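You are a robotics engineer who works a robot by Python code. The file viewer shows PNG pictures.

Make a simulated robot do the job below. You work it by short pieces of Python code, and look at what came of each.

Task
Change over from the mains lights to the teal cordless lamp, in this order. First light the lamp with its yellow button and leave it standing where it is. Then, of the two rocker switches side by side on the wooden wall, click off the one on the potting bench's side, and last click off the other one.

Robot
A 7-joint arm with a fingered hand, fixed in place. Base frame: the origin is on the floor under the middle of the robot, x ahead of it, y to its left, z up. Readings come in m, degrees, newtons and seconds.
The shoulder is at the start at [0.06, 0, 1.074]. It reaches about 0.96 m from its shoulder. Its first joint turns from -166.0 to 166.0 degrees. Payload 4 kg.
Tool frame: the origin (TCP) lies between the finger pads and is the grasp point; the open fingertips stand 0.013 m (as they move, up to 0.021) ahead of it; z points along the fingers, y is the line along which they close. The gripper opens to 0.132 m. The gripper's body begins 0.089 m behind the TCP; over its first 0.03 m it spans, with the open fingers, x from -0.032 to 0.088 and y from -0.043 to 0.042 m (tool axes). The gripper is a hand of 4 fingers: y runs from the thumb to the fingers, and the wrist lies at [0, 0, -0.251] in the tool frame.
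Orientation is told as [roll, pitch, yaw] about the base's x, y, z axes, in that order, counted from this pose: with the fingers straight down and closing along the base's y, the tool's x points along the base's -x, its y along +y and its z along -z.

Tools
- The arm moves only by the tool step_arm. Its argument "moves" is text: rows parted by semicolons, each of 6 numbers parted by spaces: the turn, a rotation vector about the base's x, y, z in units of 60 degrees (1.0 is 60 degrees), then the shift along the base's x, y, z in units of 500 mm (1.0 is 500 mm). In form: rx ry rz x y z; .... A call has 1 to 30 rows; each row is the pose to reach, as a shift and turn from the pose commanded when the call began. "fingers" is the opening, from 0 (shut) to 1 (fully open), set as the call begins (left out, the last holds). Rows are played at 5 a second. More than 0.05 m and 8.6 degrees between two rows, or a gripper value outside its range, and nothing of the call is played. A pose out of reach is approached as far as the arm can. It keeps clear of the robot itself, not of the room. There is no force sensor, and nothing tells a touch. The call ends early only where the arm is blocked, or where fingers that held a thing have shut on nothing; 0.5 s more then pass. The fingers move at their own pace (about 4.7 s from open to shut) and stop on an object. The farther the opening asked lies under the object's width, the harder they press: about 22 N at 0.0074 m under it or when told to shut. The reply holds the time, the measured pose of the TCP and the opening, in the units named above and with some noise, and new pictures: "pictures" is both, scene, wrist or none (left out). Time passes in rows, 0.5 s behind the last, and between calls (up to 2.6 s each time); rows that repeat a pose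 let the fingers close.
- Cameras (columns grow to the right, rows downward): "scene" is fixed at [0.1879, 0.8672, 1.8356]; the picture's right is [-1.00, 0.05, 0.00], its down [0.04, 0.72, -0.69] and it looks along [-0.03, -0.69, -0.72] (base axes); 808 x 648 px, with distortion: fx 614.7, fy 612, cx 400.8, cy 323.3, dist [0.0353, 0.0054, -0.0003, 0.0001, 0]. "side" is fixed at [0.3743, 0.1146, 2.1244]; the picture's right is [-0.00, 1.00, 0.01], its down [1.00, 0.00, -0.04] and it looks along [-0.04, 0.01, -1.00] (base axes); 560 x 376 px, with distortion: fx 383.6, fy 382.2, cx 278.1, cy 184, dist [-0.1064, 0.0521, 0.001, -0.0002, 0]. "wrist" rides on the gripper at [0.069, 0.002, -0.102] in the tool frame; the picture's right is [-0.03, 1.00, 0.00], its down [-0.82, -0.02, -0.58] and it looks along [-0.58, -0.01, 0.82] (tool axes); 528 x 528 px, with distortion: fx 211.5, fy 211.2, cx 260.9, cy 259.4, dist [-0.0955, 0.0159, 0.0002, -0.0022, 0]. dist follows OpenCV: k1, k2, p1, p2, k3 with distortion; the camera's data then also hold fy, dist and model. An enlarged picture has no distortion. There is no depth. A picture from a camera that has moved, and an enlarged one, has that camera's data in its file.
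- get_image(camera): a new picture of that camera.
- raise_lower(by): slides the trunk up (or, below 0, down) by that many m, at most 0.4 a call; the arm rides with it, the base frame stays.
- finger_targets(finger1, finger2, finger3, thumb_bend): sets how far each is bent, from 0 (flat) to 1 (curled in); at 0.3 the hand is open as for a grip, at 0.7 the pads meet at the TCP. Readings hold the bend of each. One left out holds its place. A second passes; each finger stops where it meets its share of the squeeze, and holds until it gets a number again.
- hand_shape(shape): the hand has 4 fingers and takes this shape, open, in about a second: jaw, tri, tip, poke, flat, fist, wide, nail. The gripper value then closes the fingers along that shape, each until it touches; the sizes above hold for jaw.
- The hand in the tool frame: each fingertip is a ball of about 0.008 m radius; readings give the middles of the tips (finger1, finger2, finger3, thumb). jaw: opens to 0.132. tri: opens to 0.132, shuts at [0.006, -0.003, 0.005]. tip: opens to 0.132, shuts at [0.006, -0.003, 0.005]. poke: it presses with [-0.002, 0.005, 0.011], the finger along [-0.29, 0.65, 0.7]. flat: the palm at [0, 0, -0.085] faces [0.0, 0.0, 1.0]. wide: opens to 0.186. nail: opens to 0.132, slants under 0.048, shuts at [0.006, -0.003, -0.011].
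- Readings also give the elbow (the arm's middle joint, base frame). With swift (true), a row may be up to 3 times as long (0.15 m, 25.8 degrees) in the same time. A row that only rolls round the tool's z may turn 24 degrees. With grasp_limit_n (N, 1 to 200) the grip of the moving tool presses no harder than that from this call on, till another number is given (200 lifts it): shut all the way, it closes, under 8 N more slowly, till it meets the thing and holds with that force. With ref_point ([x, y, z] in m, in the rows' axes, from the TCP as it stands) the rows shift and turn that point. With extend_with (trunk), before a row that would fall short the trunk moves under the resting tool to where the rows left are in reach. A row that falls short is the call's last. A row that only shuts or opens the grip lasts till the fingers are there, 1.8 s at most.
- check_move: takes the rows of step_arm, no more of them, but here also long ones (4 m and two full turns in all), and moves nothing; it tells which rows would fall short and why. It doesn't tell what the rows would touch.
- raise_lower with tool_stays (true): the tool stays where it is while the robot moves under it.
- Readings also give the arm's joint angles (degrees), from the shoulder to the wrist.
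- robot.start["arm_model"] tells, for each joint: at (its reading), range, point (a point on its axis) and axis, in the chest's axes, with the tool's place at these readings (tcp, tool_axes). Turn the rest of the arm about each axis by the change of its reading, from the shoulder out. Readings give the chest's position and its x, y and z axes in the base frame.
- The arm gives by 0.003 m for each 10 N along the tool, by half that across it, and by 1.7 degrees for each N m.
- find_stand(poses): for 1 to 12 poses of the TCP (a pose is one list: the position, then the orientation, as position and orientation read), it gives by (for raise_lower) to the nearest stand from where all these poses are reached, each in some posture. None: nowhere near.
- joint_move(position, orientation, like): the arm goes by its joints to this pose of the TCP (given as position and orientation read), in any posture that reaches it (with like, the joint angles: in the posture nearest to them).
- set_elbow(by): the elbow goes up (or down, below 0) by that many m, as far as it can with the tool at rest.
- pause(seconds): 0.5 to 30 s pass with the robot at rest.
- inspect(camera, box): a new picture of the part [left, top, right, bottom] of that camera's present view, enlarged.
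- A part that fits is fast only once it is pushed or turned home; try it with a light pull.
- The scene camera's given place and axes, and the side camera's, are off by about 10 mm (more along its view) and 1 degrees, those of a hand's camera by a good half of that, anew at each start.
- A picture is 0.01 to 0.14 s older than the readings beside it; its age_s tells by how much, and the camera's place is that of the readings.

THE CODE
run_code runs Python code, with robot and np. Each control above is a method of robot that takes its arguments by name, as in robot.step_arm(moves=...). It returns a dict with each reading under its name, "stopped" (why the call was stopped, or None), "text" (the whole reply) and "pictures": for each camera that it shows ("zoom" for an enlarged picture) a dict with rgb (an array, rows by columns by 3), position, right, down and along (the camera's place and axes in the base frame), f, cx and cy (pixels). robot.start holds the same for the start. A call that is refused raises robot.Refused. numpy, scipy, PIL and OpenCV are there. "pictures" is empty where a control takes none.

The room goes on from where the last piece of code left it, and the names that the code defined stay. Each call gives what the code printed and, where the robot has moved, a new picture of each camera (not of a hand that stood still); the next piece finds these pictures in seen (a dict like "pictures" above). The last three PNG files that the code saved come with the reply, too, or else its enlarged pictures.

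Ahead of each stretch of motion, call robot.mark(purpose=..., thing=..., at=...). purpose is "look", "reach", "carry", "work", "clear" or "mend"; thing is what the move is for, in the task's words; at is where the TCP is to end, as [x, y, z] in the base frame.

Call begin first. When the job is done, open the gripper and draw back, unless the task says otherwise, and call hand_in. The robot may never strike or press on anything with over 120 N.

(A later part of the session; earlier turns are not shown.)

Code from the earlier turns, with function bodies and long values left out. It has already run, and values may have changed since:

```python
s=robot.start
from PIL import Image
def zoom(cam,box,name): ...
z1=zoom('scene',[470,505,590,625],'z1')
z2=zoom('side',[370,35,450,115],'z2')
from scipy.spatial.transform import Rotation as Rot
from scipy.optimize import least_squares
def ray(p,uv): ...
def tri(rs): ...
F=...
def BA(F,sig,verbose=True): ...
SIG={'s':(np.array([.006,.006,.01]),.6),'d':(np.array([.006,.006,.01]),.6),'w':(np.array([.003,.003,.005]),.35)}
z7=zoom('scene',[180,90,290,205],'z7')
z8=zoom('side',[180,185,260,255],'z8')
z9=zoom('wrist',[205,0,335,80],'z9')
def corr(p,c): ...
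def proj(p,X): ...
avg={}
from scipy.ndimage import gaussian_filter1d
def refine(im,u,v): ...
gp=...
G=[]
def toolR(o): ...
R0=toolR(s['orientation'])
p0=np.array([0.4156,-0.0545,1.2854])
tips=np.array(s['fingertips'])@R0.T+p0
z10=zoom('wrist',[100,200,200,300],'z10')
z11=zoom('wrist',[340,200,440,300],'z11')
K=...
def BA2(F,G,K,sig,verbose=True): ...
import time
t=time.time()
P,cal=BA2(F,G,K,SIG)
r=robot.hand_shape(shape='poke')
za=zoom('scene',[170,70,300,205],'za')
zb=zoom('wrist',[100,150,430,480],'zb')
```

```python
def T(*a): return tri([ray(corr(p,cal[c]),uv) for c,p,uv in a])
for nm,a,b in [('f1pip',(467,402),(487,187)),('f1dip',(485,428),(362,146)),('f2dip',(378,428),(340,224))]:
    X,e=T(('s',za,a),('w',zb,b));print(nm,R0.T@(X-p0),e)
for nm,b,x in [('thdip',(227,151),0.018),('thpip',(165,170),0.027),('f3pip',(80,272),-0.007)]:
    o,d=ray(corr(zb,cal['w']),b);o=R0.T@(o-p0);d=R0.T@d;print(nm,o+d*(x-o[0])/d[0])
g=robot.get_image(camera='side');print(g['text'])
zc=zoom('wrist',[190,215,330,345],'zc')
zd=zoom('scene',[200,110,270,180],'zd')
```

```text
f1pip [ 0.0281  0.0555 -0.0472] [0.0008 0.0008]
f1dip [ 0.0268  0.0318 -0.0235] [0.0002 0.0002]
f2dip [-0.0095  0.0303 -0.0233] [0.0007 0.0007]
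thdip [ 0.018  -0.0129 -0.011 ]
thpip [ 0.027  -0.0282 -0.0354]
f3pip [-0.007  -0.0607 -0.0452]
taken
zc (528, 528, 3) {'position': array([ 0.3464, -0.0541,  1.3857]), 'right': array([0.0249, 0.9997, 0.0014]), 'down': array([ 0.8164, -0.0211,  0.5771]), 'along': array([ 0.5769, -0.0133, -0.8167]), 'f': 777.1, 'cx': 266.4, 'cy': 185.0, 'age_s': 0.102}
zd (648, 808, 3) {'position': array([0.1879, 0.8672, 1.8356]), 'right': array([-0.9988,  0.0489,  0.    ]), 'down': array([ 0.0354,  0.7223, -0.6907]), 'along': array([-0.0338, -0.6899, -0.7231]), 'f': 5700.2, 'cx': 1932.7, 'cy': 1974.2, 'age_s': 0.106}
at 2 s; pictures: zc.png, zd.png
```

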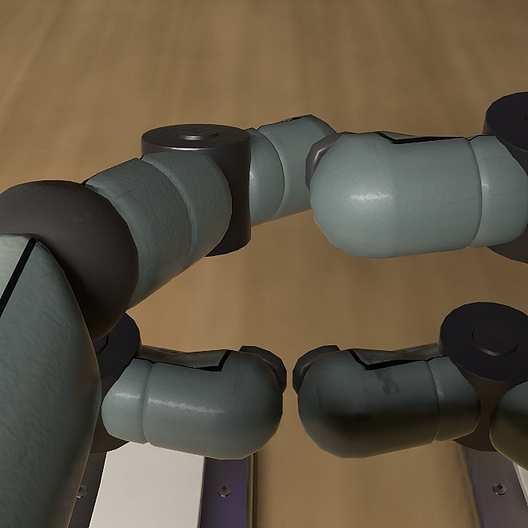

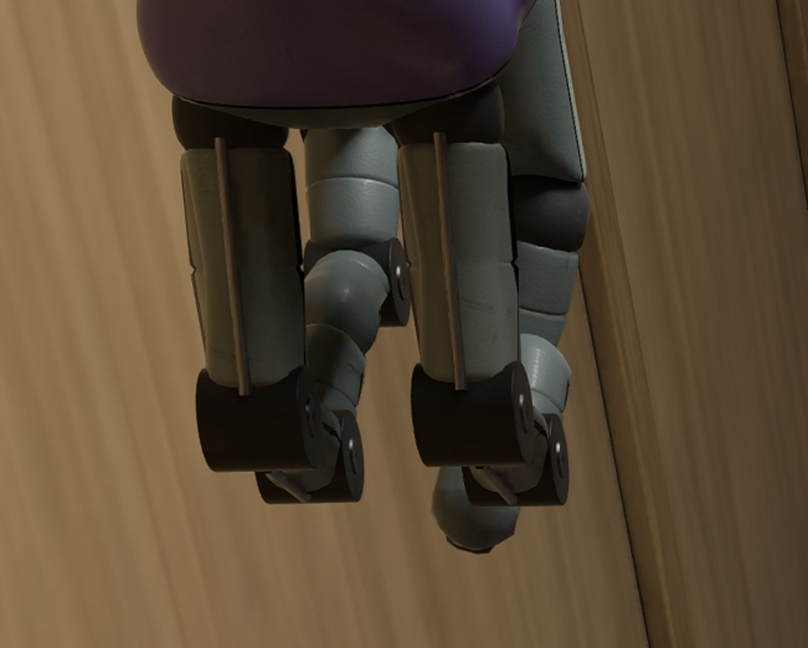

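```python
AM=s['arm_model'];ax=np.array(AM['axis']);pt=np.array(AM['point']);q0=np.array(AM['at']);rng=np.array(AM['range'])
chest=np.array(s['chest position'])
def fk(q,full=False):
    R=np.eye(3);t=np.zeros(3);pts=[]
    for i in range(7):
        pts.append(R@pt[i]+t+chest)
        Ri=Rot.from_rotvec(ax[i]/np.linalg.norm(ax[i])*np.radians(q[i]-q0[i])).as_matrix()
        t=t+R@(pt[i]-Ri@pt[i]);R=R@Ri
    o=(R@np.array(AM['tcp'])+t+chest,R@np.array(AM['tool_axes']).T)
    return o+(np.array(pts),) if full else o
def ik(p,R,qi):
    def f(q):
        a,b=fk(q);return np.r_[(a-p)*1000,Rot.from_matrix(b@R.T).as_rotvec()*300,(q-qi)*0.01]
    so=least_squares(f,np.clip(qi,rng[:,0]+1,rng[:,1]-1),bounds=(rng[:,0],rng[:,1]),max_nfev=60)
    return so.x,np.linalg.norm(so.fun[:6])
TIP=np.array([0.002,0.0018,0.0045])
def chain(ps,rs,n=4):
    o=[]
    for i in range(len(ps)-1):
        for t in np.linspace(0,1,n+1)[1:-1]: o.append(list(np.array(ps[i])*(1-t)+np.array(ps[i+1])*t)+[0.0095])
    return o+[list(p)+[r] for p,r in zip(ps,rs)]
S=[]
for x,sy in((.018,1),(-.018,1),(-.018,-1)):
    S+=chain([(x,sy*.035,-.085),(x,sy*.056,-.046),(x,sy*.031,-.0235),(x,sy*.01,-.03)],[.014,.014,.012,.009])
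S+=chain([(.018,-.035,-.085),(.018,-.028,-.04),(.008,-.0135,-.011)],[.014,.012,.011])
for x in(-.03,.03):
    for y in(-.038,.038): S+=[[x,y,-.094,.005],[x,y,-.14,.005]]
S+=[[-.045,.01,-.1,.005],[-.045,-.01,-.1,.005],[.075,0,-.108,.02],[0,0,-.18,.05],[0,0,-.251,.06]]
S=np.array(S)
def dbox(Pn,lo,hi):
    d=np.maximum(np.array(lo)-Pn,Pn-np.array(hi));return np.linalg.norm(np.maximum(d,0),axis=1)+np.minimum(d.max(1),0)
btn=P['btn']
def clr(R,tipc):
    W=(S[:,:3]-TIP)@R.T+tipc
    return (dbox(W,[-.034,.482,.9],[-.001,.568,1.095])-S[:,3]).min(),(dbox(W,[-.036,.476,.87],[.028,.562,.912])-S[:,3]).min()
def ori(yaw,tilt,az): 
    a=np.radians(az);return Rot.from_rotvec(np.radians(tilt)*np.array([-np.sin(a),np.cos(a),0])).as_matrix()@toolR([0,0,yaw])
fd=np.array([-.29,.65,.7])
for yaw in(0,30,90,120,135,150,165,180,200,225,270,315):
    for tilt,az in((30,0),(35,-25),(40,0),(40,-25),(45,-40)):
        R=ori(yaw,tilt,az);tc=btn+[0,0,0.005];c=clr(R,tc)
        if min(c)<0.002: continue
        qi=np.array([-60,30,9,80,0,80,((-98.6+70-yaw)+180)%360-180.])
        if yaw<=200 and yaw>100: qi[6]=-160
        q,e=ik(tc-R@TIP,R,qi)
        print(yaw,tilt,az,np.round(c,4),'fing',round(np.degrees(np.arccos(-(R@fd)[2])),0),np.round(q),round(e,1))
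```

```text
0 40 0 [0.0076 0.0145] fing 44.0 [-61.  44.  23.  94.  28.  56. -29.] 0.0
180 40 0 [0.0046 0.0077] fing 70.0 [ -38.   63.   67.   93.  -19.   54. -172.] 0.0
at 2 s; pictures: none, as the robot has not moved
```

```python
out=[]
for yaw in range(-60,61,10):
    for tilt in (30,35,40,45,50):
        for az in range(-40,61,10):
            R=ori(yaw,tilt,az);tc=btn+[0,0,0.005];c=clr(R,tc)
            if min(c)>0.0075: out.append((np.degrees(np.arccos(-(R@fd)[2])),yaw,tilt,az,c))
out.sort()
for o in out[:25]:
    R=ori(*o[1:4]);q,e=ik(btn+[0,0,.005]-R@TIP,R,np.array([-60,40,20,90,20,60,-30.]))
    print(round(o[0]),o[1:4],np.round(o[4],4),np.round(q),round(e,1),-R[2])
```

```text
20 (-20, 50, 20) [0.008  0.0105] [-66.  55.  18.  75.  28.  81.  -1.] 0.0 [-0.5868  0.4924  0.6428]
26 (-10, 45, 20) [0.0081 0.009 ] [-67.  52.  19.  77.  25.  77.  -9.] 0.0 [-0.6124  0.3536  0.7071]
27 (-10, 50, 20) [0.0098 0.0075] [-65.  55.  20.  75.  26.  80. -10.] 0.0 [-0.6634  0.383   0.6428]
27 (-20, 50, 10) [0.0082 0.0119] [-62.  51.  20.  84.  32.  71.  -9.] 0.0 [-0.6634  0.383   0.6428]
32 (-10, 45, 10) [0.0082 0.0111] [-63.  49.  21.  85.  28.  68. -16.] 0.0 [-0.6645  0.2418  0.7071]
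34 (-10, 50, 10) [0.0098 0.0097] [-61.  52.  22.  84.  30.  71. -18.] 0.0 [-0.7198  0.262   0.6428]
34 (-20, 50, 0) [0.0078 0.0134] [-58.  48.  23.  92.  36.  62. -17.] 0.0 [-0.7198  0.262   0.6428]
39 (-10, 45, 0) [0.0078 0.0132] [-59.  46.  24.  93.  32.  59. -23.] 0.0 [-0.6964  0.1228  0.7071]
39 (0, 45, 10) [0.0085 0.0095] [-62.  50.  23.  85.  26.  67. -25.] 0.0 [-0.6964  0.1228  0.7071]
41 (-10, 50, 0) [0.0092 0.0116] [-57.  48.  25.  92.  34.  61. -26.] 0.0 [-0.7544  0.133   0.6428]
41 (0, 50, 10) [0.0108 0.0078] [-60.  52.  25.  84.  28.  70. -26.] 0.0 [-0.7544  0.133   0.6428]
44 (0, 40, 0) [0.0076 0.0145] [-61.  44.  24.  94.  28.  56. -28.] 0.0 [-0.6428 -0.      0.766 ]
46 (0, 45, 0) [0.0096 0.0129] [-58.  46.  26.  93.  30.  58. -32.] 0.0 [-0.7071 -0.      0.7071]
48 (0, 50, 0) [0.0109 0.0113] [-55.  49.  28.  92.  33.  60. -34.] 0.0 [-0.766  -0.      0.6428]
52 (0, 45, -10) [0.0086 0.0091] [-54.  44.  29. 101.  35.  48. -39.] 0.0 [-0.6964 -0.1228  0.7071]
54 (10, 50, 0) [0.0099 0.0115] [-54.  50.  30.  92.  30.  59. -43.] 0.0 [-0.7544 -0.133   0.6428]
58 (10, 45, -10) [0.0078 0.0109] [-52.  45.  32. 101.  32.  47. -47.] 0.0 [-0.6645 -0.2418  0.7071]
61 (10, 50, -10) [0.011  0.0096] [-49.  47.  34. 100.  34.  49. -51.] 0.0 [-0.7198 -0.262   0.6428]
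67 (20, 50, -10) [0.008  0.0077] [-47.  49.  38. 100.  31.  47. -58.] 0.0 [-0.6634 -0.383   0.6428]
at 2 s; pictures: none, as the robot has not moved
```

```python
cmd={'p':np.array([0.4158,-0.0543,1.2854]),'R':toolR([0,0,0])}
def rows(poses):
    return '; '.join(' '.join('%.6f'%v for v in np.r_[np.degrees(Rot.from_matrix(R@cmd['R'].T).as_rotvec())/60,(p-cmd['p'])/0.5]) for p,R in poses)
def go(poses,**k):
    r=robot.step_arm(moves=rows(poses),**k)
    cmd['p'],cmd['R']=np.array(poses[-1][0]),poses[-1][1]
    print(r['text']);print('stopped',r['stopped'],'cmd',cmd['p'],'tip',tipw(r))
    return r
def tipw(r): return np.array(r['position'])+toolR(r['orientation'])@np.array(r['fingertips'][3])
def bez(cps,R1,n,rot=(0,0.9),ramp=0.22):
    from math import comb
    cps=[cmd['p']]+[np.array(c,float) for c in cps];m=len(cps)-1
    u=np.linspace(0,1,500)[:,None];C=sum(comb(m,i)*u**i*(1-u)**(m-i)*c for i,c in enumerate(cps))
    L=np.r_[0,np.cumsum(np.linalg.norm(np.diff(C,axis=0),axis=1))]
    tt=np.linspace(0,1,1001);v=np.clip(np.minimum(tt,1-tt)/ramp,0,1);sv=np.cumsum(v);sv/=sv[-1]
    rv=Rot.from_matrix(R1@cmd['R'].T).as_rotvec();o=[]
    for i in range(1,n+1):
        f=np.interp(i/n,tt,sv);p=np.array([np.interp(f*L[-1],L,C[:,k]) for k in range(3)])
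        g=np.clip((f-rot[0])/(rot[1]-rot[0]),0,1);g=0.5*g+0.5*g*g*(3-2*g)
        o.append((p,Rot.from_rotvec(rv*g).as_matrix()@cmd['R']))
    pp=[(cmd['p'],cmd['R'])]+o
    print('len',L[-1],'max step',max(np.linalg.norm(a[0]-b[0]) for a,b in zip(pp,pp[1:])),max(np.degrees(Rot.from_matrix(a[1]@b[1].T).magnitude()) for a,b in zip(pp,pp[1:])))
    return o
RL=ori(-15,47,10)
hov=btn+[0.012,0,0.04]-RL@TIP
path=bez([[0.42,0.30,1.22],[0.22,0.52,1.03],hov],RL,24)
q=q0.copy()
for p,R in path:
    q,e=ik(p,R,q);print(p,np.round(q),round(e,1),np.round(clr(R,p+R@TIP),3),fk(q,True)[2][5])
print(robot.check_move(moves=rows(path))['text'])
print('cam',hov+RL@[0.069,0.002,-0.102])
```

```text
len 0.8330886392281757 max step 0.04449546144683133 3.6419588718131823
[ 0.4158 -0.0501  1.2846] [ 17.   0.  10.  80.  -0. 100. -98.] 0.0 [0.65  0.716] [ 0.4165 -0.0498  1.5359]
[ 0.4158 -0.0375  1.2822] [ 16.   0.  11.  81.  -0. 100. -95.] 0.0 [0.641 0.707] [ 0.4183 -0.0367  1.5335]
[ 0.4155 -0.0168  1.2779] [ 15.   0.  12.  81.  -1. 100. -92.] 0.0 [0.625 0.691] [ 0.4213 -0.015   1.5291]
[0.4142 0.012  1.2714] [ 12.   1.  15.  82.  -1. 100. -86.] 0.0 [0.603 0.67 ] [0.4254 0.0155 1.5224]
[0.4111 0.0488 1.262 ] [  9.   2.  18.  83.  -1. 100. -80.] 0.0 [0.574 0.642] [0.4304 0.0546 1.5125]
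[0.4054 0.0909 1.2499] [  4.   4.  21.  83.  -1. 101. -71.] 0.0 [0.541 0.609] [0.4356 0.0998 1.4992]
[0.3975 0.1325 1.2363] [ -0.   7.  24.  82.  -1. 101. -63.] 0.0 [0.508 0.576] [0.4397 0.1446 1.4837]
[0.3874 0.1732 1.2214] [ -5.  10.  26.  82.  -1. 102. -55.] 0.0 [0.475 0.541] [0.4426 0.1885 1.4661]
[0.375  0.2127 1.2053] [-10.  14.  28.  81.  -0. 102. -48.] 0.0 [0.442 0.506] [0.4438 0.2312 1.4462]
[0.3602 0.251  1.188 ] [-14.  18.  29.  80.   1. 102. -41.] 0.0 [0.41 0.47] [0.4431 0.2724 1.4243]
[0.3432 0.2878 1.1697] [-19.  22.  30.  79.   3. 102. -34.] 0.0 [0.376 0.434] [0.44   0.3119 1.4003]
[0.3239 0.323  1.1504] [-23.  26.  30.  77.   4. 101. -29.] 0.0 [0.342 0.398] [0.4343 0.3493 1.3746]
[0.3023 0.3562 1.1303] [-27.  30.  31.  76.   6. 100. -24.] 0.0 [0.309 0.362] [0.4258 0.3844 1.3473]
[0.2783 0.3875 1.1096] [-31.  33.  31.  76.   8.  98. -19.] 0.0 [0.277 0.326] [0.4141 0.4171 1.3189]
[0.252  0.4164 1.0883] [-34.  37.  31.  75.  10.  96. -16.] 0.0 [0.246 0.29 ] [0.399  0.4471 1.2898]
[0.2233 0.4426 1.0667] [-37.  40.  32.  75.  12.  93. -12.] 0.0 [0.217 0.252] [0.3804 0.474  1.2603]
[0.1921 0.4659 1.0451] [-41.  43.  32.  75.  14.  90. -10.] 0.0 [0.183 0.212] [0.3579 0.4977 1.2312]
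[0.1586 0.4857 1.0236] [-44.  46.  33.  76.  15.  87.  -8.] 0.0 [0.149 0.172] [0.3316 0.5176 1.203 ]
[0.1228 0.5013 1.003 ] [-47.  48.  33.  77.  17.  82.  -6.] 0.0 [0.113 0.133] [0.3016 0.5333 1.1767]
[0.0904 0.5109 0.9862] [-49.  49.  34.  79.  18.  78.  -5.] 0.0 [0.081 0.1  ] [0.2714 0.5429 1.1575]
[0.0641 0.5157 0.974 ] [-51.  50.  34.  81.  18.  75.  -4.] 0.0 [0.055 0.076] [0.2451 0.5476 1.1453]
[0.0448 0.5174 0.9659] [-53.  50.  34.  82.  19.  72.  -3.] 0.0 [0.036 0.058] [0.2258 0.5493 1.1373]
[0.0331 0.5177 0.9614] [-53.  50.  34.  83.  19.  71.  -3.] 0.0 [0.024 0.046] [0.2141 0.5497 1.1327]
[0.0293 0.5177 0.9599] [-54.  50.  35.  83.  19.  70.  -3.] 0.0 [0.02  0.043] [0.2103 0.5496 1.1313]
every row is in reach
fingertips at the last pose, as now bent (base frame): [[0.038, 0.538, 0.987], [0.065, 0.526, 0.966], [0.062, 0.507, 0.972], [0.025, 0.52, 0.957]]
cam [0.0559 0.5538 1.0746]
at 2 s; pictures: scene, wrist, side
```

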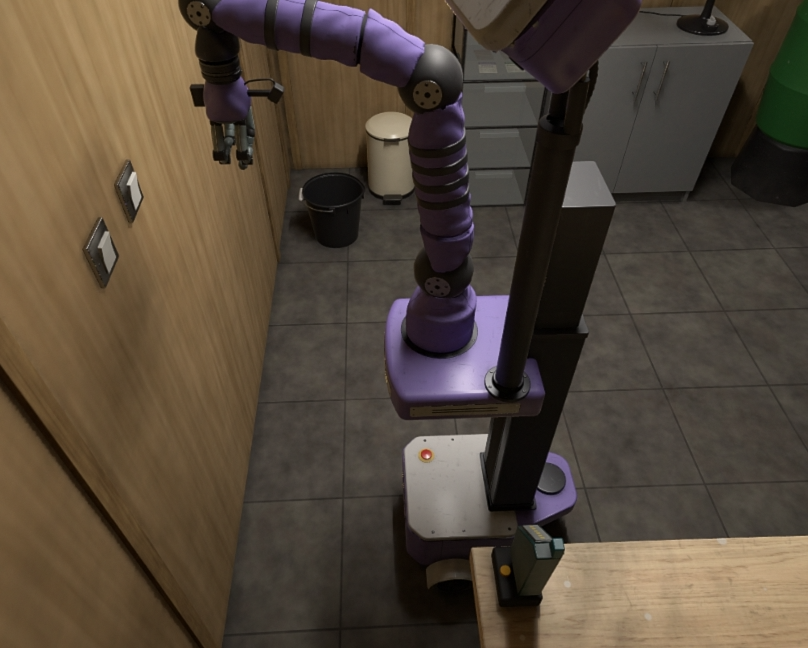

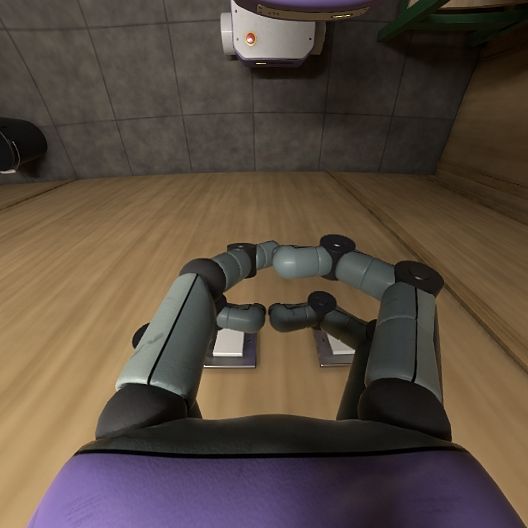

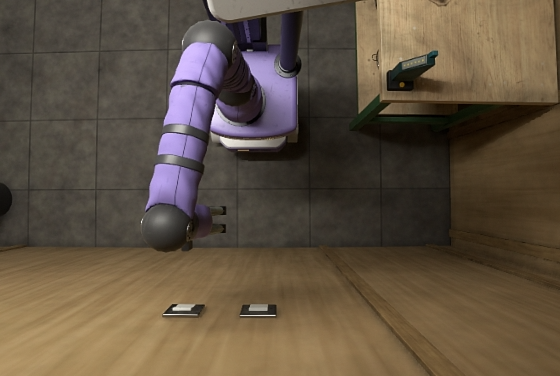

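```python
hov=btn+[0.04,0,0.035]-RL@TIP
path=bez([[0.42,0.30,1.22],[0.24,0.52,1.01],hov],RL,23)
robot.mark(purpose='reach',thing="the teal lamp's yellow button",at=[float(v) for v in hov])
r=go(path,pictures='both')
w=r['pictures']['wrist'];uv=proj(corr(w,cal['w']),btn)[0];print(uv)
ze=zoom('wrist',[int(uv[0]-75),int(uv[1]-75),int(uv[0]+75),int(uv[1]+75)],'ze')
zf=zoom('scene',[440,505,590,625],'zf')
zg=zoom('side',[370,45,450,125],'zg')
```

```text
len 0.8191749957232224 max step 0.04565467245486814 3.8062372915427067
clock: 6.6
position: [0.0584, 0.5167, 0.954]
orientation: [-24.5, 41.3, -24.4]
grip_width: 0.0
shape: poke
bend: [0.8, 0.81, 0.81, 0.31]
fingertips: [[0.0181, 0.0111, -0.033], [-0.0187, 0.0105, -0.0339], [-0.0176, -0.0107, -0.0332], [0.0001, -0.0002, 0.0059]]
joint angles: [-51.5, 51.7, 34.7, 81.4, 17.2, 72.4, -3.9]
elbow: [0.2384, 0.2522, 1.2796]
joints allow a turn about the tool's z of: [200.0, -220.0]
trunk travel left (down, up): [-0.519, 0.071]
chest position: [0.0005, -0.0008, 1.0745]
chest axes: [[1.0, -0.0002, -0.0001], [0.0002, 1.0, -0.0002], [0.0001, 0.0002, 1.0]]
stopped None cmd [0.0573 0.5177 0.9549] tip [0.0541 0.5158 0.9501]
[273.1403 211.7691]
ze (528, 528, 3) {'position': array([0.0833, 0.5535, 1.0683]), 'right': array([ 0.1429,  0.9339, -0.3279]), 'down': array([ 0.971 , -0.1965, -0.1364]), 'along': array([-0.1917, -0.2988, -0.9348]), 'f': 709.3, 'cx': 218.8, 'cy': 436.8, 'age_s': 0.122}
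zf (648, 808, 3) {'position': array([0.1879, 0.8672, 1.8356]), 'right': array([-0.9988,  0.0489,  0.    ]), 'down': array([ 0.0354,  0.7223, -0.6907]), 'along': array([-0.0338, -0.6899, -0.7231]), 'f': 3329.8, 'cx': -210.6, 'cy': -981.3, 'age_s': 0.126}
zg (375, 560, 3) {'position': array([0.3743, 0.1146, 2.1244]), 'right': array([-0.0004,  0.9999,  0.0145]), 'down': array([ 0.9992,  0.001 , -0.0403]), 'along': array([-0.0404,  0.0145, -0.9991]), 'f': 1705.1, 'cx': -321.1, 'cy': 641.1, 'age_s': 0.113}
at 7 s; pictures: scene, wrist, side, ze.png, zf.png, zg.png
```

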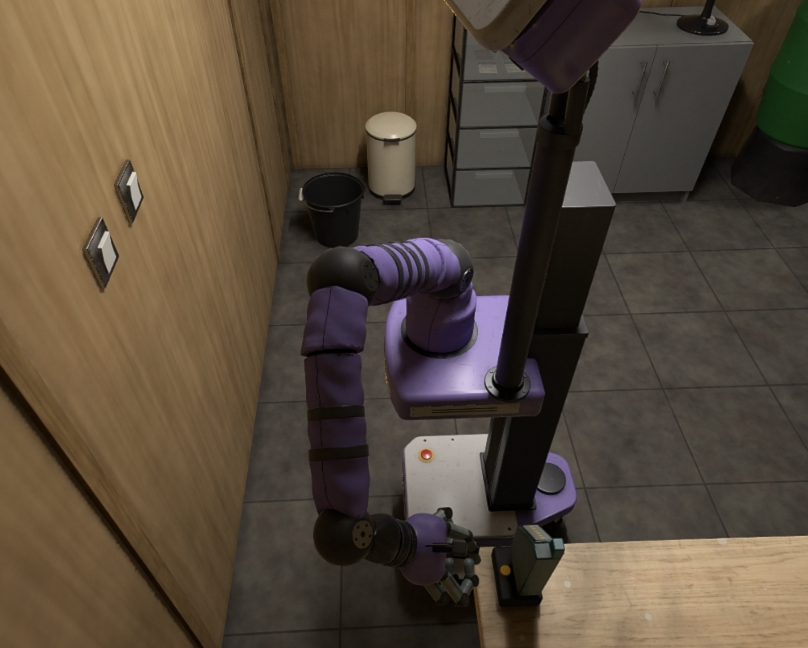

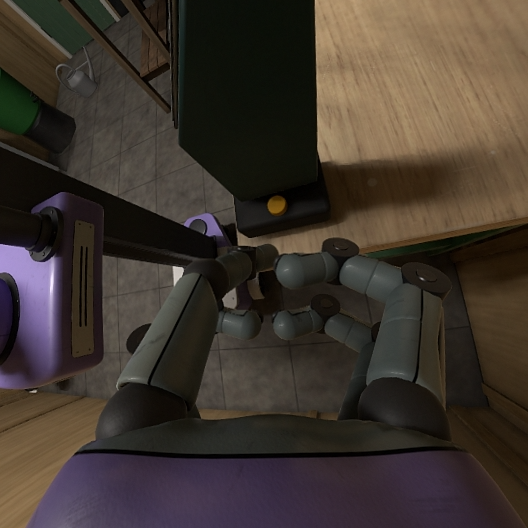

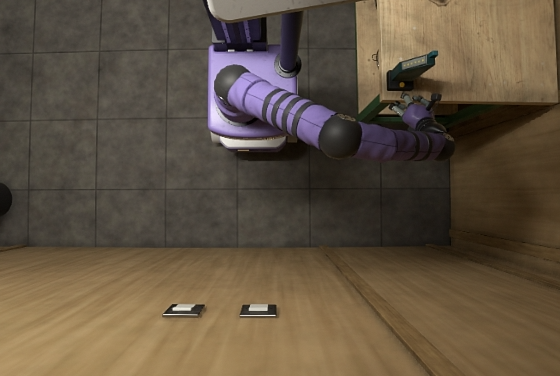

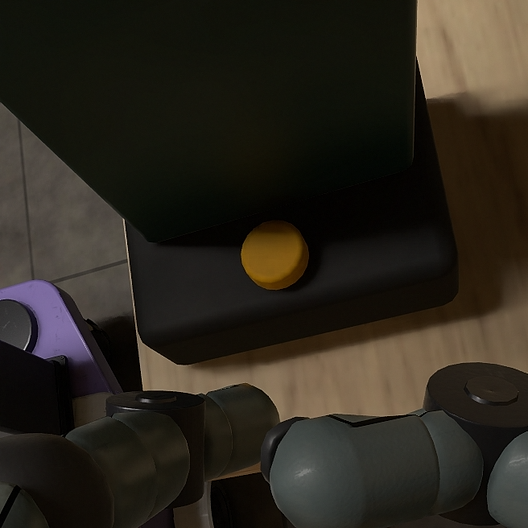

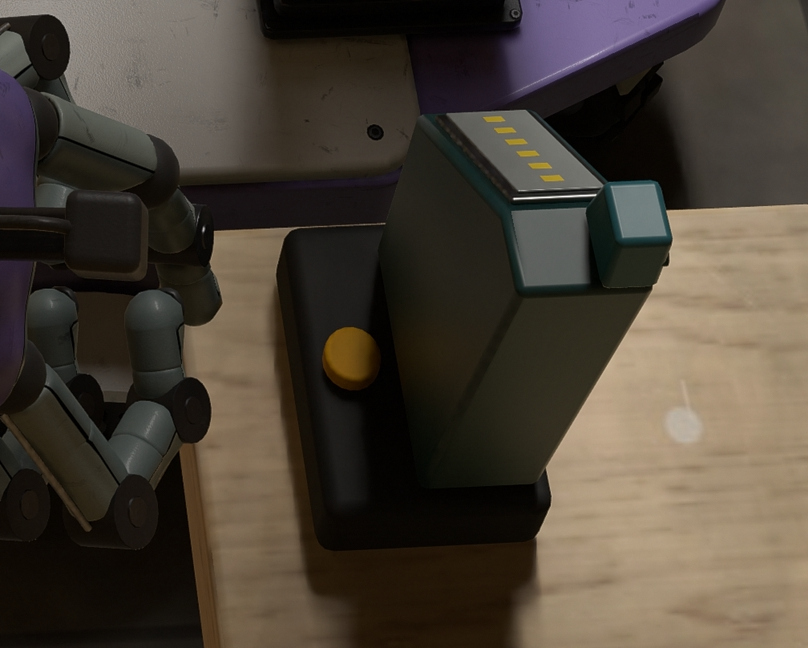

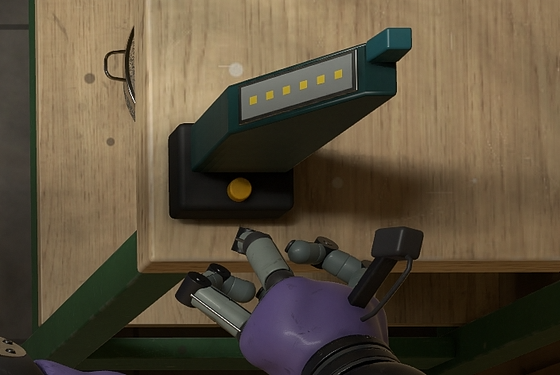

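```python
t1=np.array(r['position'])+np.array(r['fingertips'])@toolR(r['orientation']).T
print(t1)
for c,z in(('w',ze),('s',zf),('d',zg)): print(c,proj(corr(z,cal[c]),t1).round(0).tolist())
K+=[('s',zf,(154,318),t1[0],.001),('s',zf,(52,315),t1[1],.001),('s',zf,(192,298),t1[3],.001),('d',zg,(297,252),t1[0],.001),('d',zg,(243,291),t1[2],.001),('w',ze,(331,480),t1[0],.001),('w',ze,(234,429),t1[3],.001)]
F['btn']=[('s',z1,(269,356)),('d',z2,(240,235)),('w',ze,(273,252))]
F['body_bot_fp']=[('s',z1,(340,487)),('d',z2,(291,217)),('w',ze,(412,166))]
F['body_bot_fm']=[('d',z2,(193,217)),('w',ze,(150,241))]
P,cal=BA2(F,G,K,SIG)
for c,z in(('w',ze),('s',zf),('d',zg)): print(c,proj(corr(z,cal[c]),t1).round(0).tolist())
zh=zoom('wrist',[240,165,320,245],'zh')
Image.fromarray(np.clip(255*(zh['rgb']/255.)**0.55,0,255).astype(np.uint8)).save('zh.png')
```

```text
[[0.0711 0.537  0.985 ]
 [0.0969 0.5252 0.9616]
 [0.0929 0.5055 0.9684]
 [0.0541 0.5158 0.9501]]
w [[313.0, 480.0], [296.0, 663.0], [163.0, 656.0], [227.0, 424.0]]
s [[174.0, 331.0], [66.0, 327.0], [74.0, 245.0], [214.0, 303.0]]
d [[302.0, 246.0], [273.0, 292.0], [247.0, 284.0], [252.0, 235.0]]
s [-0.0011  0.0023 -0.0363] [ 0.1396  0.2293 -0.1678]
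d [-0.004  -0.0041  0.0043] [-0.3433 -0.4092  0.3211]
w [-0.0032 -0.003  -0.0074] [-0.1999  0.1619 -0.5396]
grid [-0.0787 -0.1016  0.4004 -0.0014] [0.7 0.6 0.5 0.2 0.6 0.8 0.8 1.  0.3 0.2 0.4 0.2 0.3 0.2 0.3 0.4 0.1 0.3 0.6 0.4 0.7 0.1 0.8 0.3 0.2 0.6 0.2 0.5] known [1.1 0.8 0.5 0.4 0.9 0.6 0.3 1.  0.9 0.4 0.7 1.1 1.7 0.7 0.3 1.1 0.8]
R_tm [ 0.6301 -0.1328  1.22  ] [0.0011 0.0008 0.0009] [0.2, 0.3, 0.4]
R_tp [ 0.6305 -0.089   1.2201] [0.001  0.0007 0.0009] [0.3, 0.3, 0.4]
R_bm [ 0.6371 -0.1331  1.1657] [0.0011 0.0008 0.0011] [0.3, 0.4, 0.7]
R_bp [ 0.6369 -0.0894  1.1661] [0.0011 0.0008 0.001 ] [0.2, 0.5, 0.4]
L_tm [0.6302 0.0472 1.2205] [0.0008 0.0007 0.0009] [0.3, 0.6, 0.1]
L_tp [0.6303 0.0909 1.2208] [0.0008 0.0007 0.0009] [0.2, 0.5, 0.2]
L_bm [0.6371 0.0471 1.1662] [0.0009 0.0007 0.0009] [0.2, 0.3, 0.3]
L_bp [0.637  0.0906 1.1666] [0.0008 0.0007 0.0009] [0.2, 0.3, 0.2]
Rpl_tp [ 0.6424 -0.0702  1.2351] [0.001  0.0007 0.0009] [0.2, 1.0, 0.7]
Rpl_tm [ 0.6429 -0.1523  1.2347] [0.0011 0.0008 0.0009] [0.1, 0.2, 0.4]
Lpl_tm [0.6426 0.0282 1.2352] [0.0008 0.0007 0.0009] [0.3, 0.4, 0.2]
Lpl_tp [0.6432 0.1099 1.234 ] [0.001  0.001  0.0014] [0.5, 0.5]
btn [0.0076 0.5226 0.9186] [0.0009 0.0007 0.002 ] [0.8, 0.8, 0.5]
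led1 [-0.0226  0.4984  1.0128] [0.0009 0.0009 0.002 ] [0.1, 0.1]
led6 [-0.0225  0.5364  1.0595] [0.0009 0.0008 0.0019] [0.1, 0.2]
hook [-0.0323  0.5607  1.0939] [0.0009 0.0008 0.0018] [0.3, 0.5]
benchc [0.0482 0.4664 0.8748] [0.0009 0.0009 0.0023] [0.5, 0.7]
base_fm [0.0182 0.4806 0.9057] [0.0009 0.0009 0.0022] [0.8, 1.4]
base_fp [0.0212 0.5612 0.9103] [0.0009 0.0009 0.0023] [0.1, 0.1]
body_top_fm [-0.0077  0.4887  0.9954] [0.0009 0.0009 0.002 ] [0.8, 1.3]
body_top_fp [-0.0065  0.5687  1.0682] [0.0009 0.0008 0.0019] [0.1, 0.2]
body_bot_fp [-0.0057  0.558   0.9155] [0.0009 0.0006 0.0019] [0.4, 1.4, 0.6]
estop [ 0.057  -0.094   0.2551] [0.0022 0.0029 0.0051] [0.3, 0.2]
body_bot_fm [-0.0072  0.4897  0.9136] [0.0011 0.0008 0.002 ] [0.2, 0.1]
w [[319.0, 479.0], [301.0, 663.0], [168.0, 655.0], [231.0, 425.0]]
s [[155.0, 320.0], [49.0, 317.0], [57.0, 235.0], [196.0, 293.0]]
d [[298.0, 252.0], [269.0, 299.0], [243.0, 291.0], [248.0, 241.0]]
zh (528, 528, 3) {'position': array([0.0833, 0.5535, 1.0683]), 'right': array([ 0.1429,  0.9339, -0.3279]), 'down': array([ 0.971 , -0.1965, -0.1364]), 'along': array([-0.1917, -0.2988, -0.9348]), 'f': 1347.8, 'cx': 137.3, 'cy': 619.7, 'age_s': 0.122}
at 7 s; pictures: zh.png
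```

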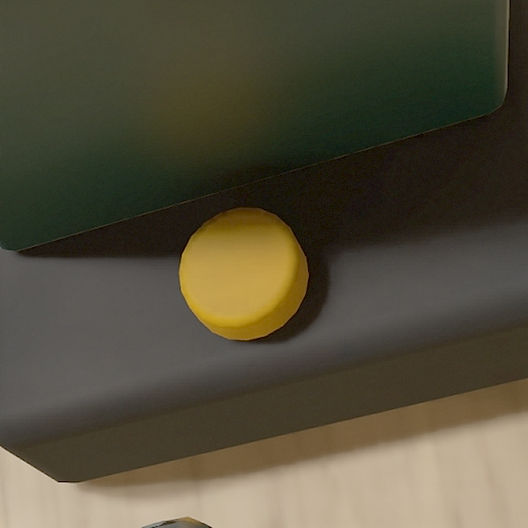

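```python
btn=P['btn'];off=cmd['p']-t1[3]
bx,by=btn[0]+0.0005,btn[1]
tp=[(0.046,0.517,0.949),(0.031,0.5195,0.947),(0.017,0.5215,0.944),(bx+0.001,by,0.939),(bx,by,0.933),(bx,by,0.928),(bx,by,0.9245),(bx,by,0.9215)]
robot.mark(purpose='work',thing="the teal lamp's yellow button",at=[float(v) for v in np.array(tp[-1])+off])
r=go([(np.array(t)+off,RL) for t in tp])
zi=zoom('wrist',[200,170,340,310],'zi')
zj=zoom('scene',[440,505,590,625],'zj')
zk=zoom('side',[370,45,450,125],'zk')
```

```text
clock: 8.4
position: [0.0131, 0.5245, 0.9294]
orientation: [-24.3, 41.4, -24.2]
grip_width: 0.0
shape: poke
bend: [0.8, 0.81, 0.81, 0.31]
fingertips: [[0.0181, 0.0111, -0.033], [-0.0187, 0.0105, -0.0339], [-0.0176, -0.0107, -0.0332], [0.0001, -0.0002, 0.0059]]
joint angles: [-55.4, 53.7, 35.1, 83.2, 17.9, 66.5, -2.6]
elbow: [0.2234, 0.2697, 1.2687]
joints allow a turn about the tool's z of: [200.0, -220.0]
trunk travel left (down, up): [-0.519, 0.071]
chest position: [0.0006, -0.0013, 1.0747]
chest axes: [[1.0, -0.0002, -0.0003], [0.0002, 1.0, 0.0003], [0.0003, -0.0003, 1.0]]
stopped None cmd [0.0113 0.5245 0.9263] tip [0.0088 0.5236 0.9255]
zi (528, 528, 3) {'position': array([0.0396, 0.5599, 1.0425]), 'right': array([ 0.1435,  0.9342, -0.3266]), 'down': array([ 0.9709, -0.1967, -0.1363]), 'along': array([-0.1916, -0.2975, -0.9353]), 'f': 774.0, 'cx': 227.9, 'cy': 338.8, 'age_s': 0.128}
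zj (648, 808, 3) {'position': array([0.1879, 0.8672, 1.8356]), 'right': array([-0.9988,  0.0489,  0.    ]), 'down': array([ 0.0354,  0.7223, -0.6907]), 'along': array([-0.0338, -0.6899, -0.7231]), 'f': 3329.8, 'cx': -210.6, 'cy': -981.3, 'age_s': 0.131}
zk (375, 560, 3) {'position': array([0.3743, 0.1146, 2.1244]), 'right': array([-0.0004,  0.9999,  0.0145]), 'down': array([ 0.9992,  0.001 , -0.0403]), 'along': array([-0.0404,  0.0145, -0.9991]), 'f': 1705.1, 'cx': -321.1, 'cy': 641.1, 'age_s': 0.118}
at 8 s; pictures: scene, wrist, side, zi.png, zj.png, zk.png
```

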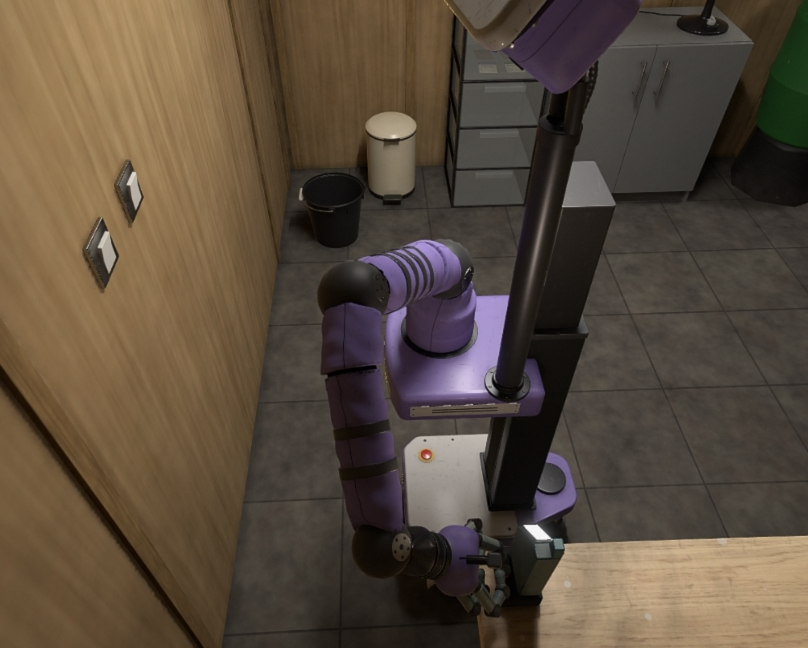

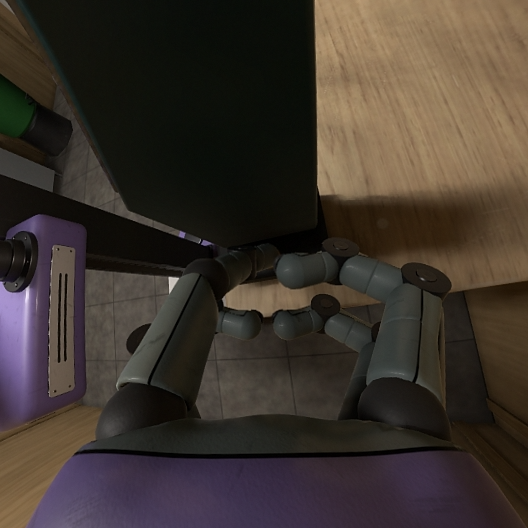

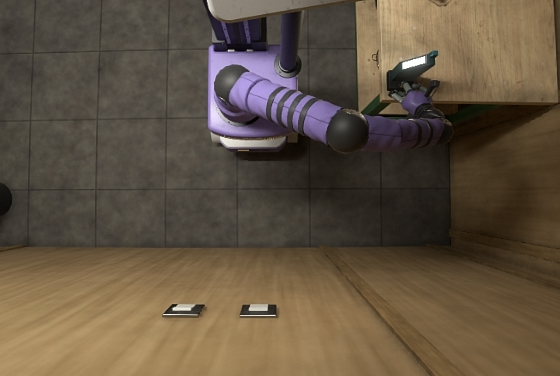

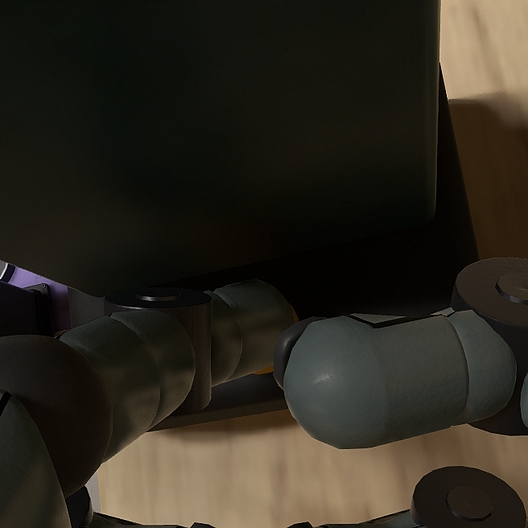

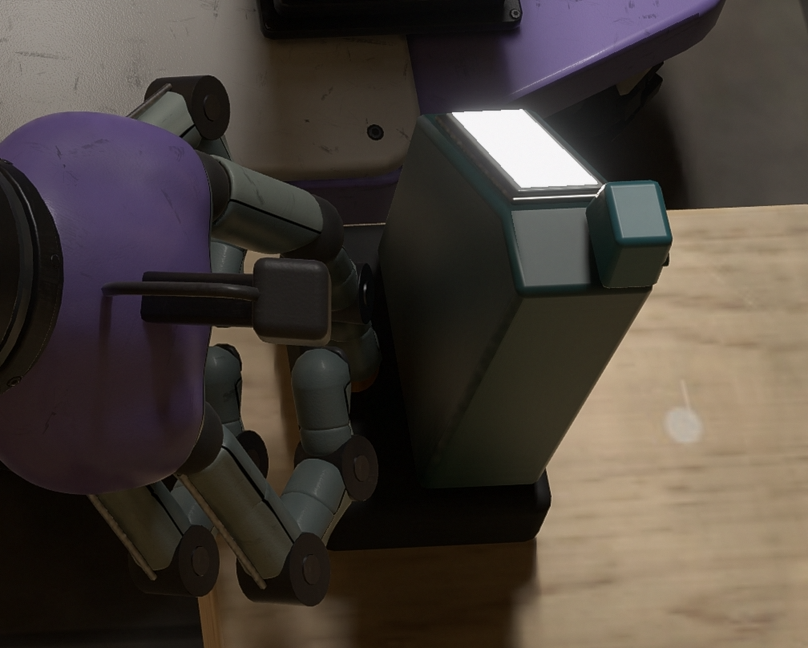

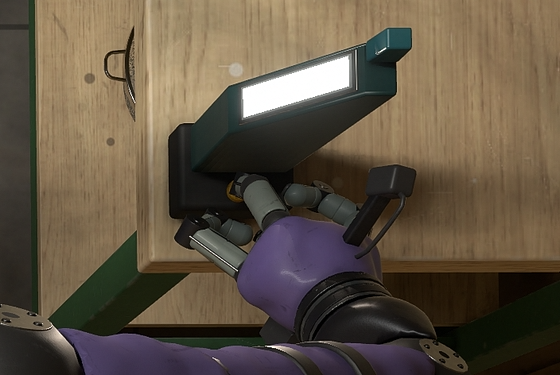

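```python
c0=cmd['p'].copy()
pp=[c0+d for d in np.array([[0,0,0.007],[0.003,0,0.018],[0.016,-0.001,0.030],[0.04,-0.004,0.042]])]
robot.mark(purpose='clear',thing="the teal lamp's yellow button",at=[float(v) for v in pp[-1]])
r=go([(p,RL) for p in pp])
zj=zoom('scene',[440,505,590,625],'zj')
TIP=np.array(r['fingertips'][3])
RW=toolR([0,-57,-5])
yL=0.069;yR=-0.111;zP=1.2115
hov=np.array([0.590,yL,zP+0.002])-RW@TIP
path=bez([[0.27,0.50,1.06],[0.40,0.10,1.215],hov],RW,22,rot=(0,0.97))
q=np.array(r['joint angles'])
for p,R in path:
    q,e=ik(p,R,q);print(p,np.round(q),round(e,1),fk(q,True)[2][3],fk(q,True)[2][5],round(((S[:,:3]@R.T+p)[:,0]+S[:,3]).max(),3))
print(robot.check_move(moves=rows(path))['text'])
```

```text
clock: 9.7
position: [0.0513, 0.5212, 0.968]
orientation: [-24.3, 41.3, -24.3]
grip_width: 0.0
shape: poke
bend: [0.8, 0.81, 0.81, 0.31]
fingertips: [[0.0181, 0.0111, -0.033], [-0.0187, 0.0105, -0.0339], [-0.0176, -0.0107, -0.0332], [0.0001, -0.0002, 0.0059]]
joint angles: [-51.9, 50.7, 35.2, 80.7, 17.6, 73.3, -2.5]
elbow: [0.2298, 0.2548, 1.2849]
joints allow a turn about the tool's z of: [200.0, -220.0]
trunk travel left (down, up): [-0.519, 0.071]
chest position: [0.0004, -0.0008, 1.0745]
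chest axes: [[1.0, -0.0001, 0.0], [0.0001, 1.0, -0.0002], [0.0, 0.0002, 1.0]]
stopped None cmd [0.0513 0.5205 0.9683] tip [0.047  0.5203 0.9641]
zj (648, 808, 3) {'position': array([0.1879, 0.8672, 1.8356]), 'right': array([-0.9988,  0.0489,  0.    ]), 'down': array([ 0.0354,  0.7223, -0.6907]), 'along': array([-0.0338, -0.6899, -0.7231]), 'f': 3329.8, 'cx': -210.6, 'cy': -981.3, 'age_s': 0.111}
len 0.7617881062293976 max step 0.044392821795958035 7.708698641622854
[0.0556 0.5201 0.9702] [-52.  51.  35.  80.  17.  74.  -3.] 0.0 [0.2326 0.2519 1.2854] [0.2356 0.5522 1.1425] 0.295
[0.0682 0.5182 0.9756] [-51.  50.  35.  79.  17.  75.  -3.] 0.0 [0.2337 0.2483 1.2888] [0.245  0.5508 1.1512] 0.305
[0.0887 0.5132 0.985 ] [-50.  49.  34.  79.  15.  78.  -3.] 0.0 [0.2348 0.2414 1.2958] [0.2591 0.5468 1.1665] 0.319
[0.1161 0.503  0.9984] [-49.  46.  33.  78.  13.  80.  -3.] 0.0 [0.2348 0.23   1.3076] [0.276 0.538 1.189] 0.336
[0.149  0.4853 1.0157] [-47.  43.  32.  78.  10.  83.  -4.] 0.0 [0.2318 0.2129 1.3254] [0.2922 0.5221 1.2189] 0.352
[0.1818 0.4619 1.0343] [-45.  38.  30.  80.   7.  84.  -5.] 0.0 [0.2244 0.192  1.3465] [0.3031 0.5007 1.2509] 0.363
[0.2123 0.4353 1.0524] [-44.  33.  29.  83.   3.  85.  -7.] 0.0 [0.2127 0.169  1.3678] [0.3078 0.4757 1.2813] 0.368
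[0.241  0.4064 1.0701] [-42.  27.  28.  86.  -2.  84.  -9.] 0.0 [0.1968 0.1446 1.3881] [0.3074 0.448  1.3089] 0.367
[0.2683 0.3759 1.0873] [-40.  22.  26.  90.  -6.  83. -11.] 0.0 [0.1771 0.1193 1.4063] [0.3031 0.4181 1.3326] 0.363
[0.2947 0.3443 1.1039] [-38.  16.  25.  94. -11.  80. -14.] 0.0 [0.1543 0.0937 1.4215] [0.2962 0.3862 1.3517] 0.356
[0.3205 0.3119 1.12  ] [-37.  10.  24.  99. -15.  77. -16.] 0.0 [0.1292 0.0688 1.4331] [0.2883 0.3529 1.3658] 0.358
[0.3461 0.2791 1.1355] [-35.   4.  22. 104. -20.  72. -18.] 0.0 [0.1028 0.0454 1.4409] [0.2809 0.3184 1.375 ] 0.375
[0.3718 0.2462 1.1503] [-33.  -1.  20. 109. -25.  67. -20.] 0.0 [0.0767 0.0246 1.445 ] [0.2755 0.283  1.3795] 0.396
[0.3982 0.2133 1.1645] [-30.  -6.  17. 114. -30.  61. -22.] 0.0 [0.0527 0.0075 1.4461] [0.2735 0.2472 1.3801] 0.419
[0.4255 0.181  1.1778] [-28. -10.  14. 118. -35.  53. -24.] 0.0 [ 0.033  -0.005   1.4452] [0.2761 0.2117 1.3775] 0.442
[0.4546 0.1498 1.1902] [-25. -12.  11. 121. -40.  46. -25.] 0.0 [ 0.0201 -0.0121  1.4439] [0.2842 0.1771 1.3729] 0.468
[0.4861 0.1206 1.2011] [-22. -13.   8. 122. -45.  38. -25.] 0.0 [ 0.0164 -0.0136  1.4434] [0.2988 0.1445 1.367 ] 0.496
[0.5184 0.0966 1.2094] [-19. -12.   5. 123. -50.  30. -25.] 0.0 [ 0.0237 -0.0104  1.4443] [0.319  0.1178 1.361 ] 0.526
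[0.5462 0.0816 1.2141] [-17.  -9.   3. 121. -55.  25. -23.] 0.0 [ 0.0376 -0.0057  1.4455] [0.3396 0.1009 1.3559] 0.552
[0.5675 0.0737 1.2162] [-15.  -7.   2. 120. -57.  22. -22.] 0.0 [ 0.0524 -0.0018  1.4462] [0.3575 0.0921 1.353 ] 0.572
[0.5807 0.0704 1.2167] [-15.  -5.   1. 118. -56.  21. -24.] 0.0 [0.0638 0.0007 1.4462] [0.3708 0.0888 1.3536] 0.586
[0.5851 0.0696 1.2168] [-15.  -5.   1. 117. -56.  21. -24.] 0.0 [0.0677 0.0016 1.4462] [0.3752 0.088  1.3537] 0.59
every row is in reach
fingertips at the last pose, as now bent (base frame): [[0.548, 0.084, 1.219], [0.568, 0.082, 1.249], [0.566, 0.06, 1.249], [0.59, 0.069, 1.213]]
at 10 s; pictures: scene, wrist, side, zj.png
```

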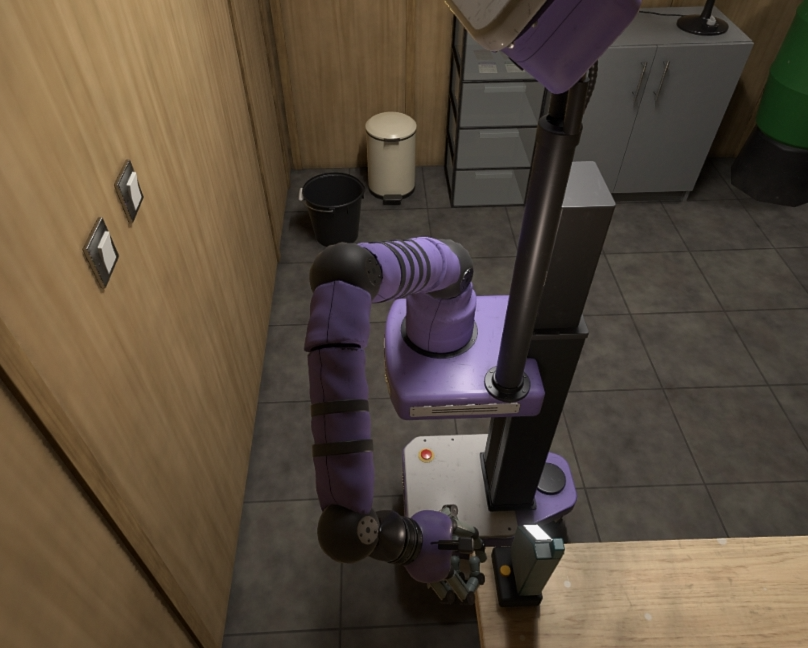

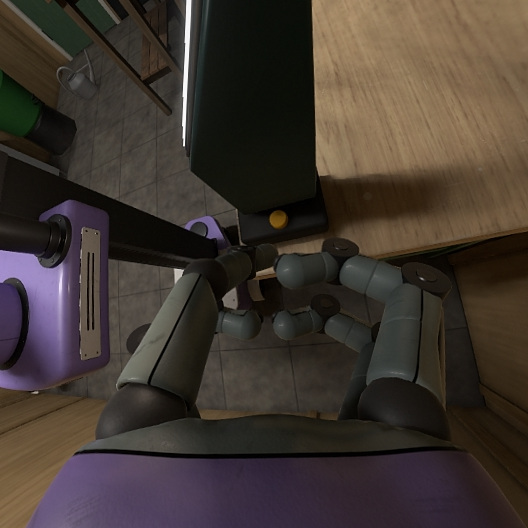

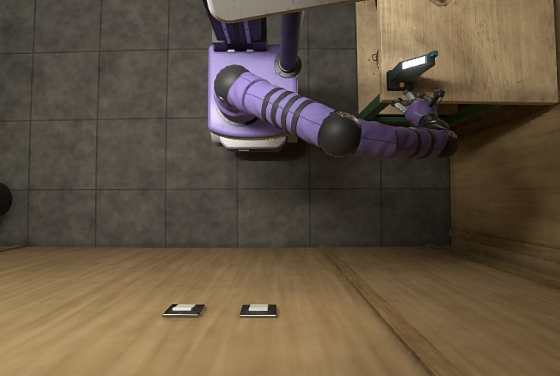

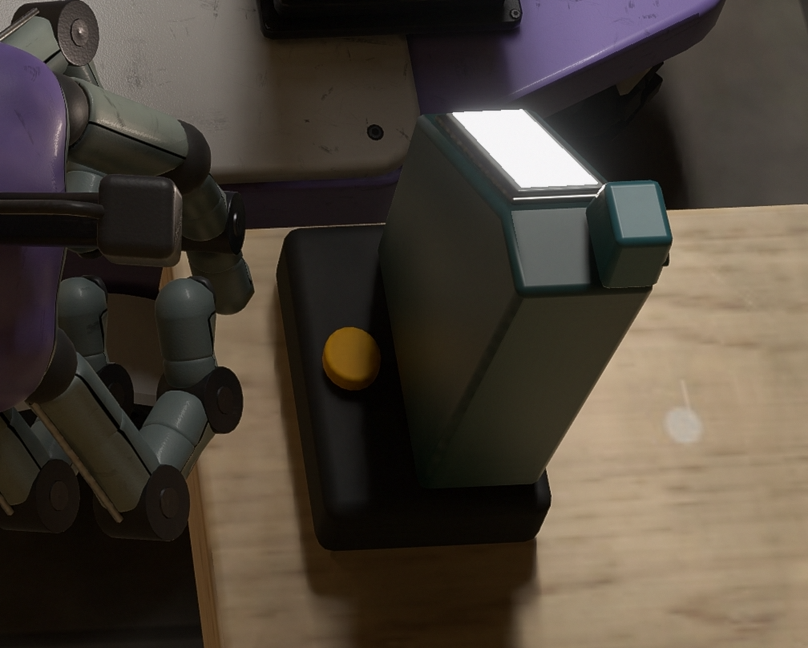

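```python
RW=toolR([0,-55,0])
hov=np.array([0.597,yL,zP+0.001])-RW@TIP
path=bez([[0.30,0.50,1.06],[0.50,0.17,1.20],hov],RW,22,rot=(0,1.0))
q=np.array(r['joint angles']);el=[]
for p,R in path:
    q,e=ik(p,R,q);el.append(fk(q,True)[2][3][0])
print(min(el),q)
ck=robot.check_move(moves=rows(path))['text'];print(ck)
if 'every row is in reach' in ck:
    robot.mark(purpose='reach',thing="the rocker switch on the potting bench's side",at=[float(v) for v in hov])
    r=go(path)
    zl=zoom('wrist',[180,140,360,320],'zl')
    zm=zoom('scene',[70,195,180,300],'zm')
    zn=zoom('side',[220,260,300,330],'zn')
```

```text
len 0.7660610743798735 max step 0.04464139566034806 7.393789371459387
0.06036083222682816 [-15.0646  -3.888   -2.7466 115.3346 -36.2739  17.3729 -48.0048]
every row is in reach
fingertips at the last pose, as now bent (base frame): [[0.554, 0.08, 1.22], [0.575, 0.08, 1.249], [0.575, 0.058, 1.249], [0.597, 0.069, 1.212]]
clock: 14.6
position: [0.5939, 0.0676, 1.2162]
orientation: [-0.1, -54.8, -0.1]
grip_width: 0.0
shape: poke
bend: [0.8, 0.81, 0.81, 0.31]
fingertips: [[0.0181, 0.0111, -0.033], [-0.0187, 0.0105, -0.0339], [-0.0176, -0.0107, -0.0332], [0.0001, -0.0002, 0.0059]]
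joint angles: [-13.6, -3.8, -1.5, 115.2, -35.4, 17.5, -48.9]
elbow: [0.0748, 0.0021, 1.4445]
joints allow a turn about the tool's z of: [230.0, -130.0]
trunk travel left (down, up): [-0.519, 0.071]
chest position: [0.0005, -0.0009, 1.0745]
chest axes: [[1.0, -0.0001, -0.0001], [0.0001, 1.0, -0.0001], [0.0001, 0.0001, 1.0]]
stopped None cmd [0.5922 0.0692 1.216 ] tip [0.5987 0.0674 1.2127]
zl (528, 528, 3) {'position': array([0.4687, 0.0705, 1.2175]), 'right': array([0.017 , 0.9997, 0.0201]), 'down': array([-0.0015, -0.0201,  0.9998]), 'along': array([ 0.9999, -0.017 ,  0.0012]), 'f': 590.1, 'cx': 234.8, 'cy': 353.0, 'age_s': 0.128}
zm (648, 808, 3) {'position': array([0.1879, 0.8672, 1.8356]), 'right': array([-0.9988,  0.0489,  0.    ]), 'down': array([ 0.0354,  0.7223, -0.6907]), 'along': array([-0.0338, -0.6899, -0.7231]), 'f': 3794.3, 'cx': 2091.5, 'cy': 790.3, 'age_s': 0.132}
zn (375, 560, 3) {'position': array([0.3743, 0.1146, 2.1244]), 'right': array([-0.0004,  0.9999,  0.0145]), 'down': array([ 0.9992,  0.001 , -0.0403]), 'along': array([-0.0404,  0.0145, -0.9991]), 'f': 1992.0, 'cx': 375.4, 'cy': -397.5, 'age_s': 0.119}
at 15 s; pictures: scene, wrist, side, zl.png, zm.png, zn.png
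```

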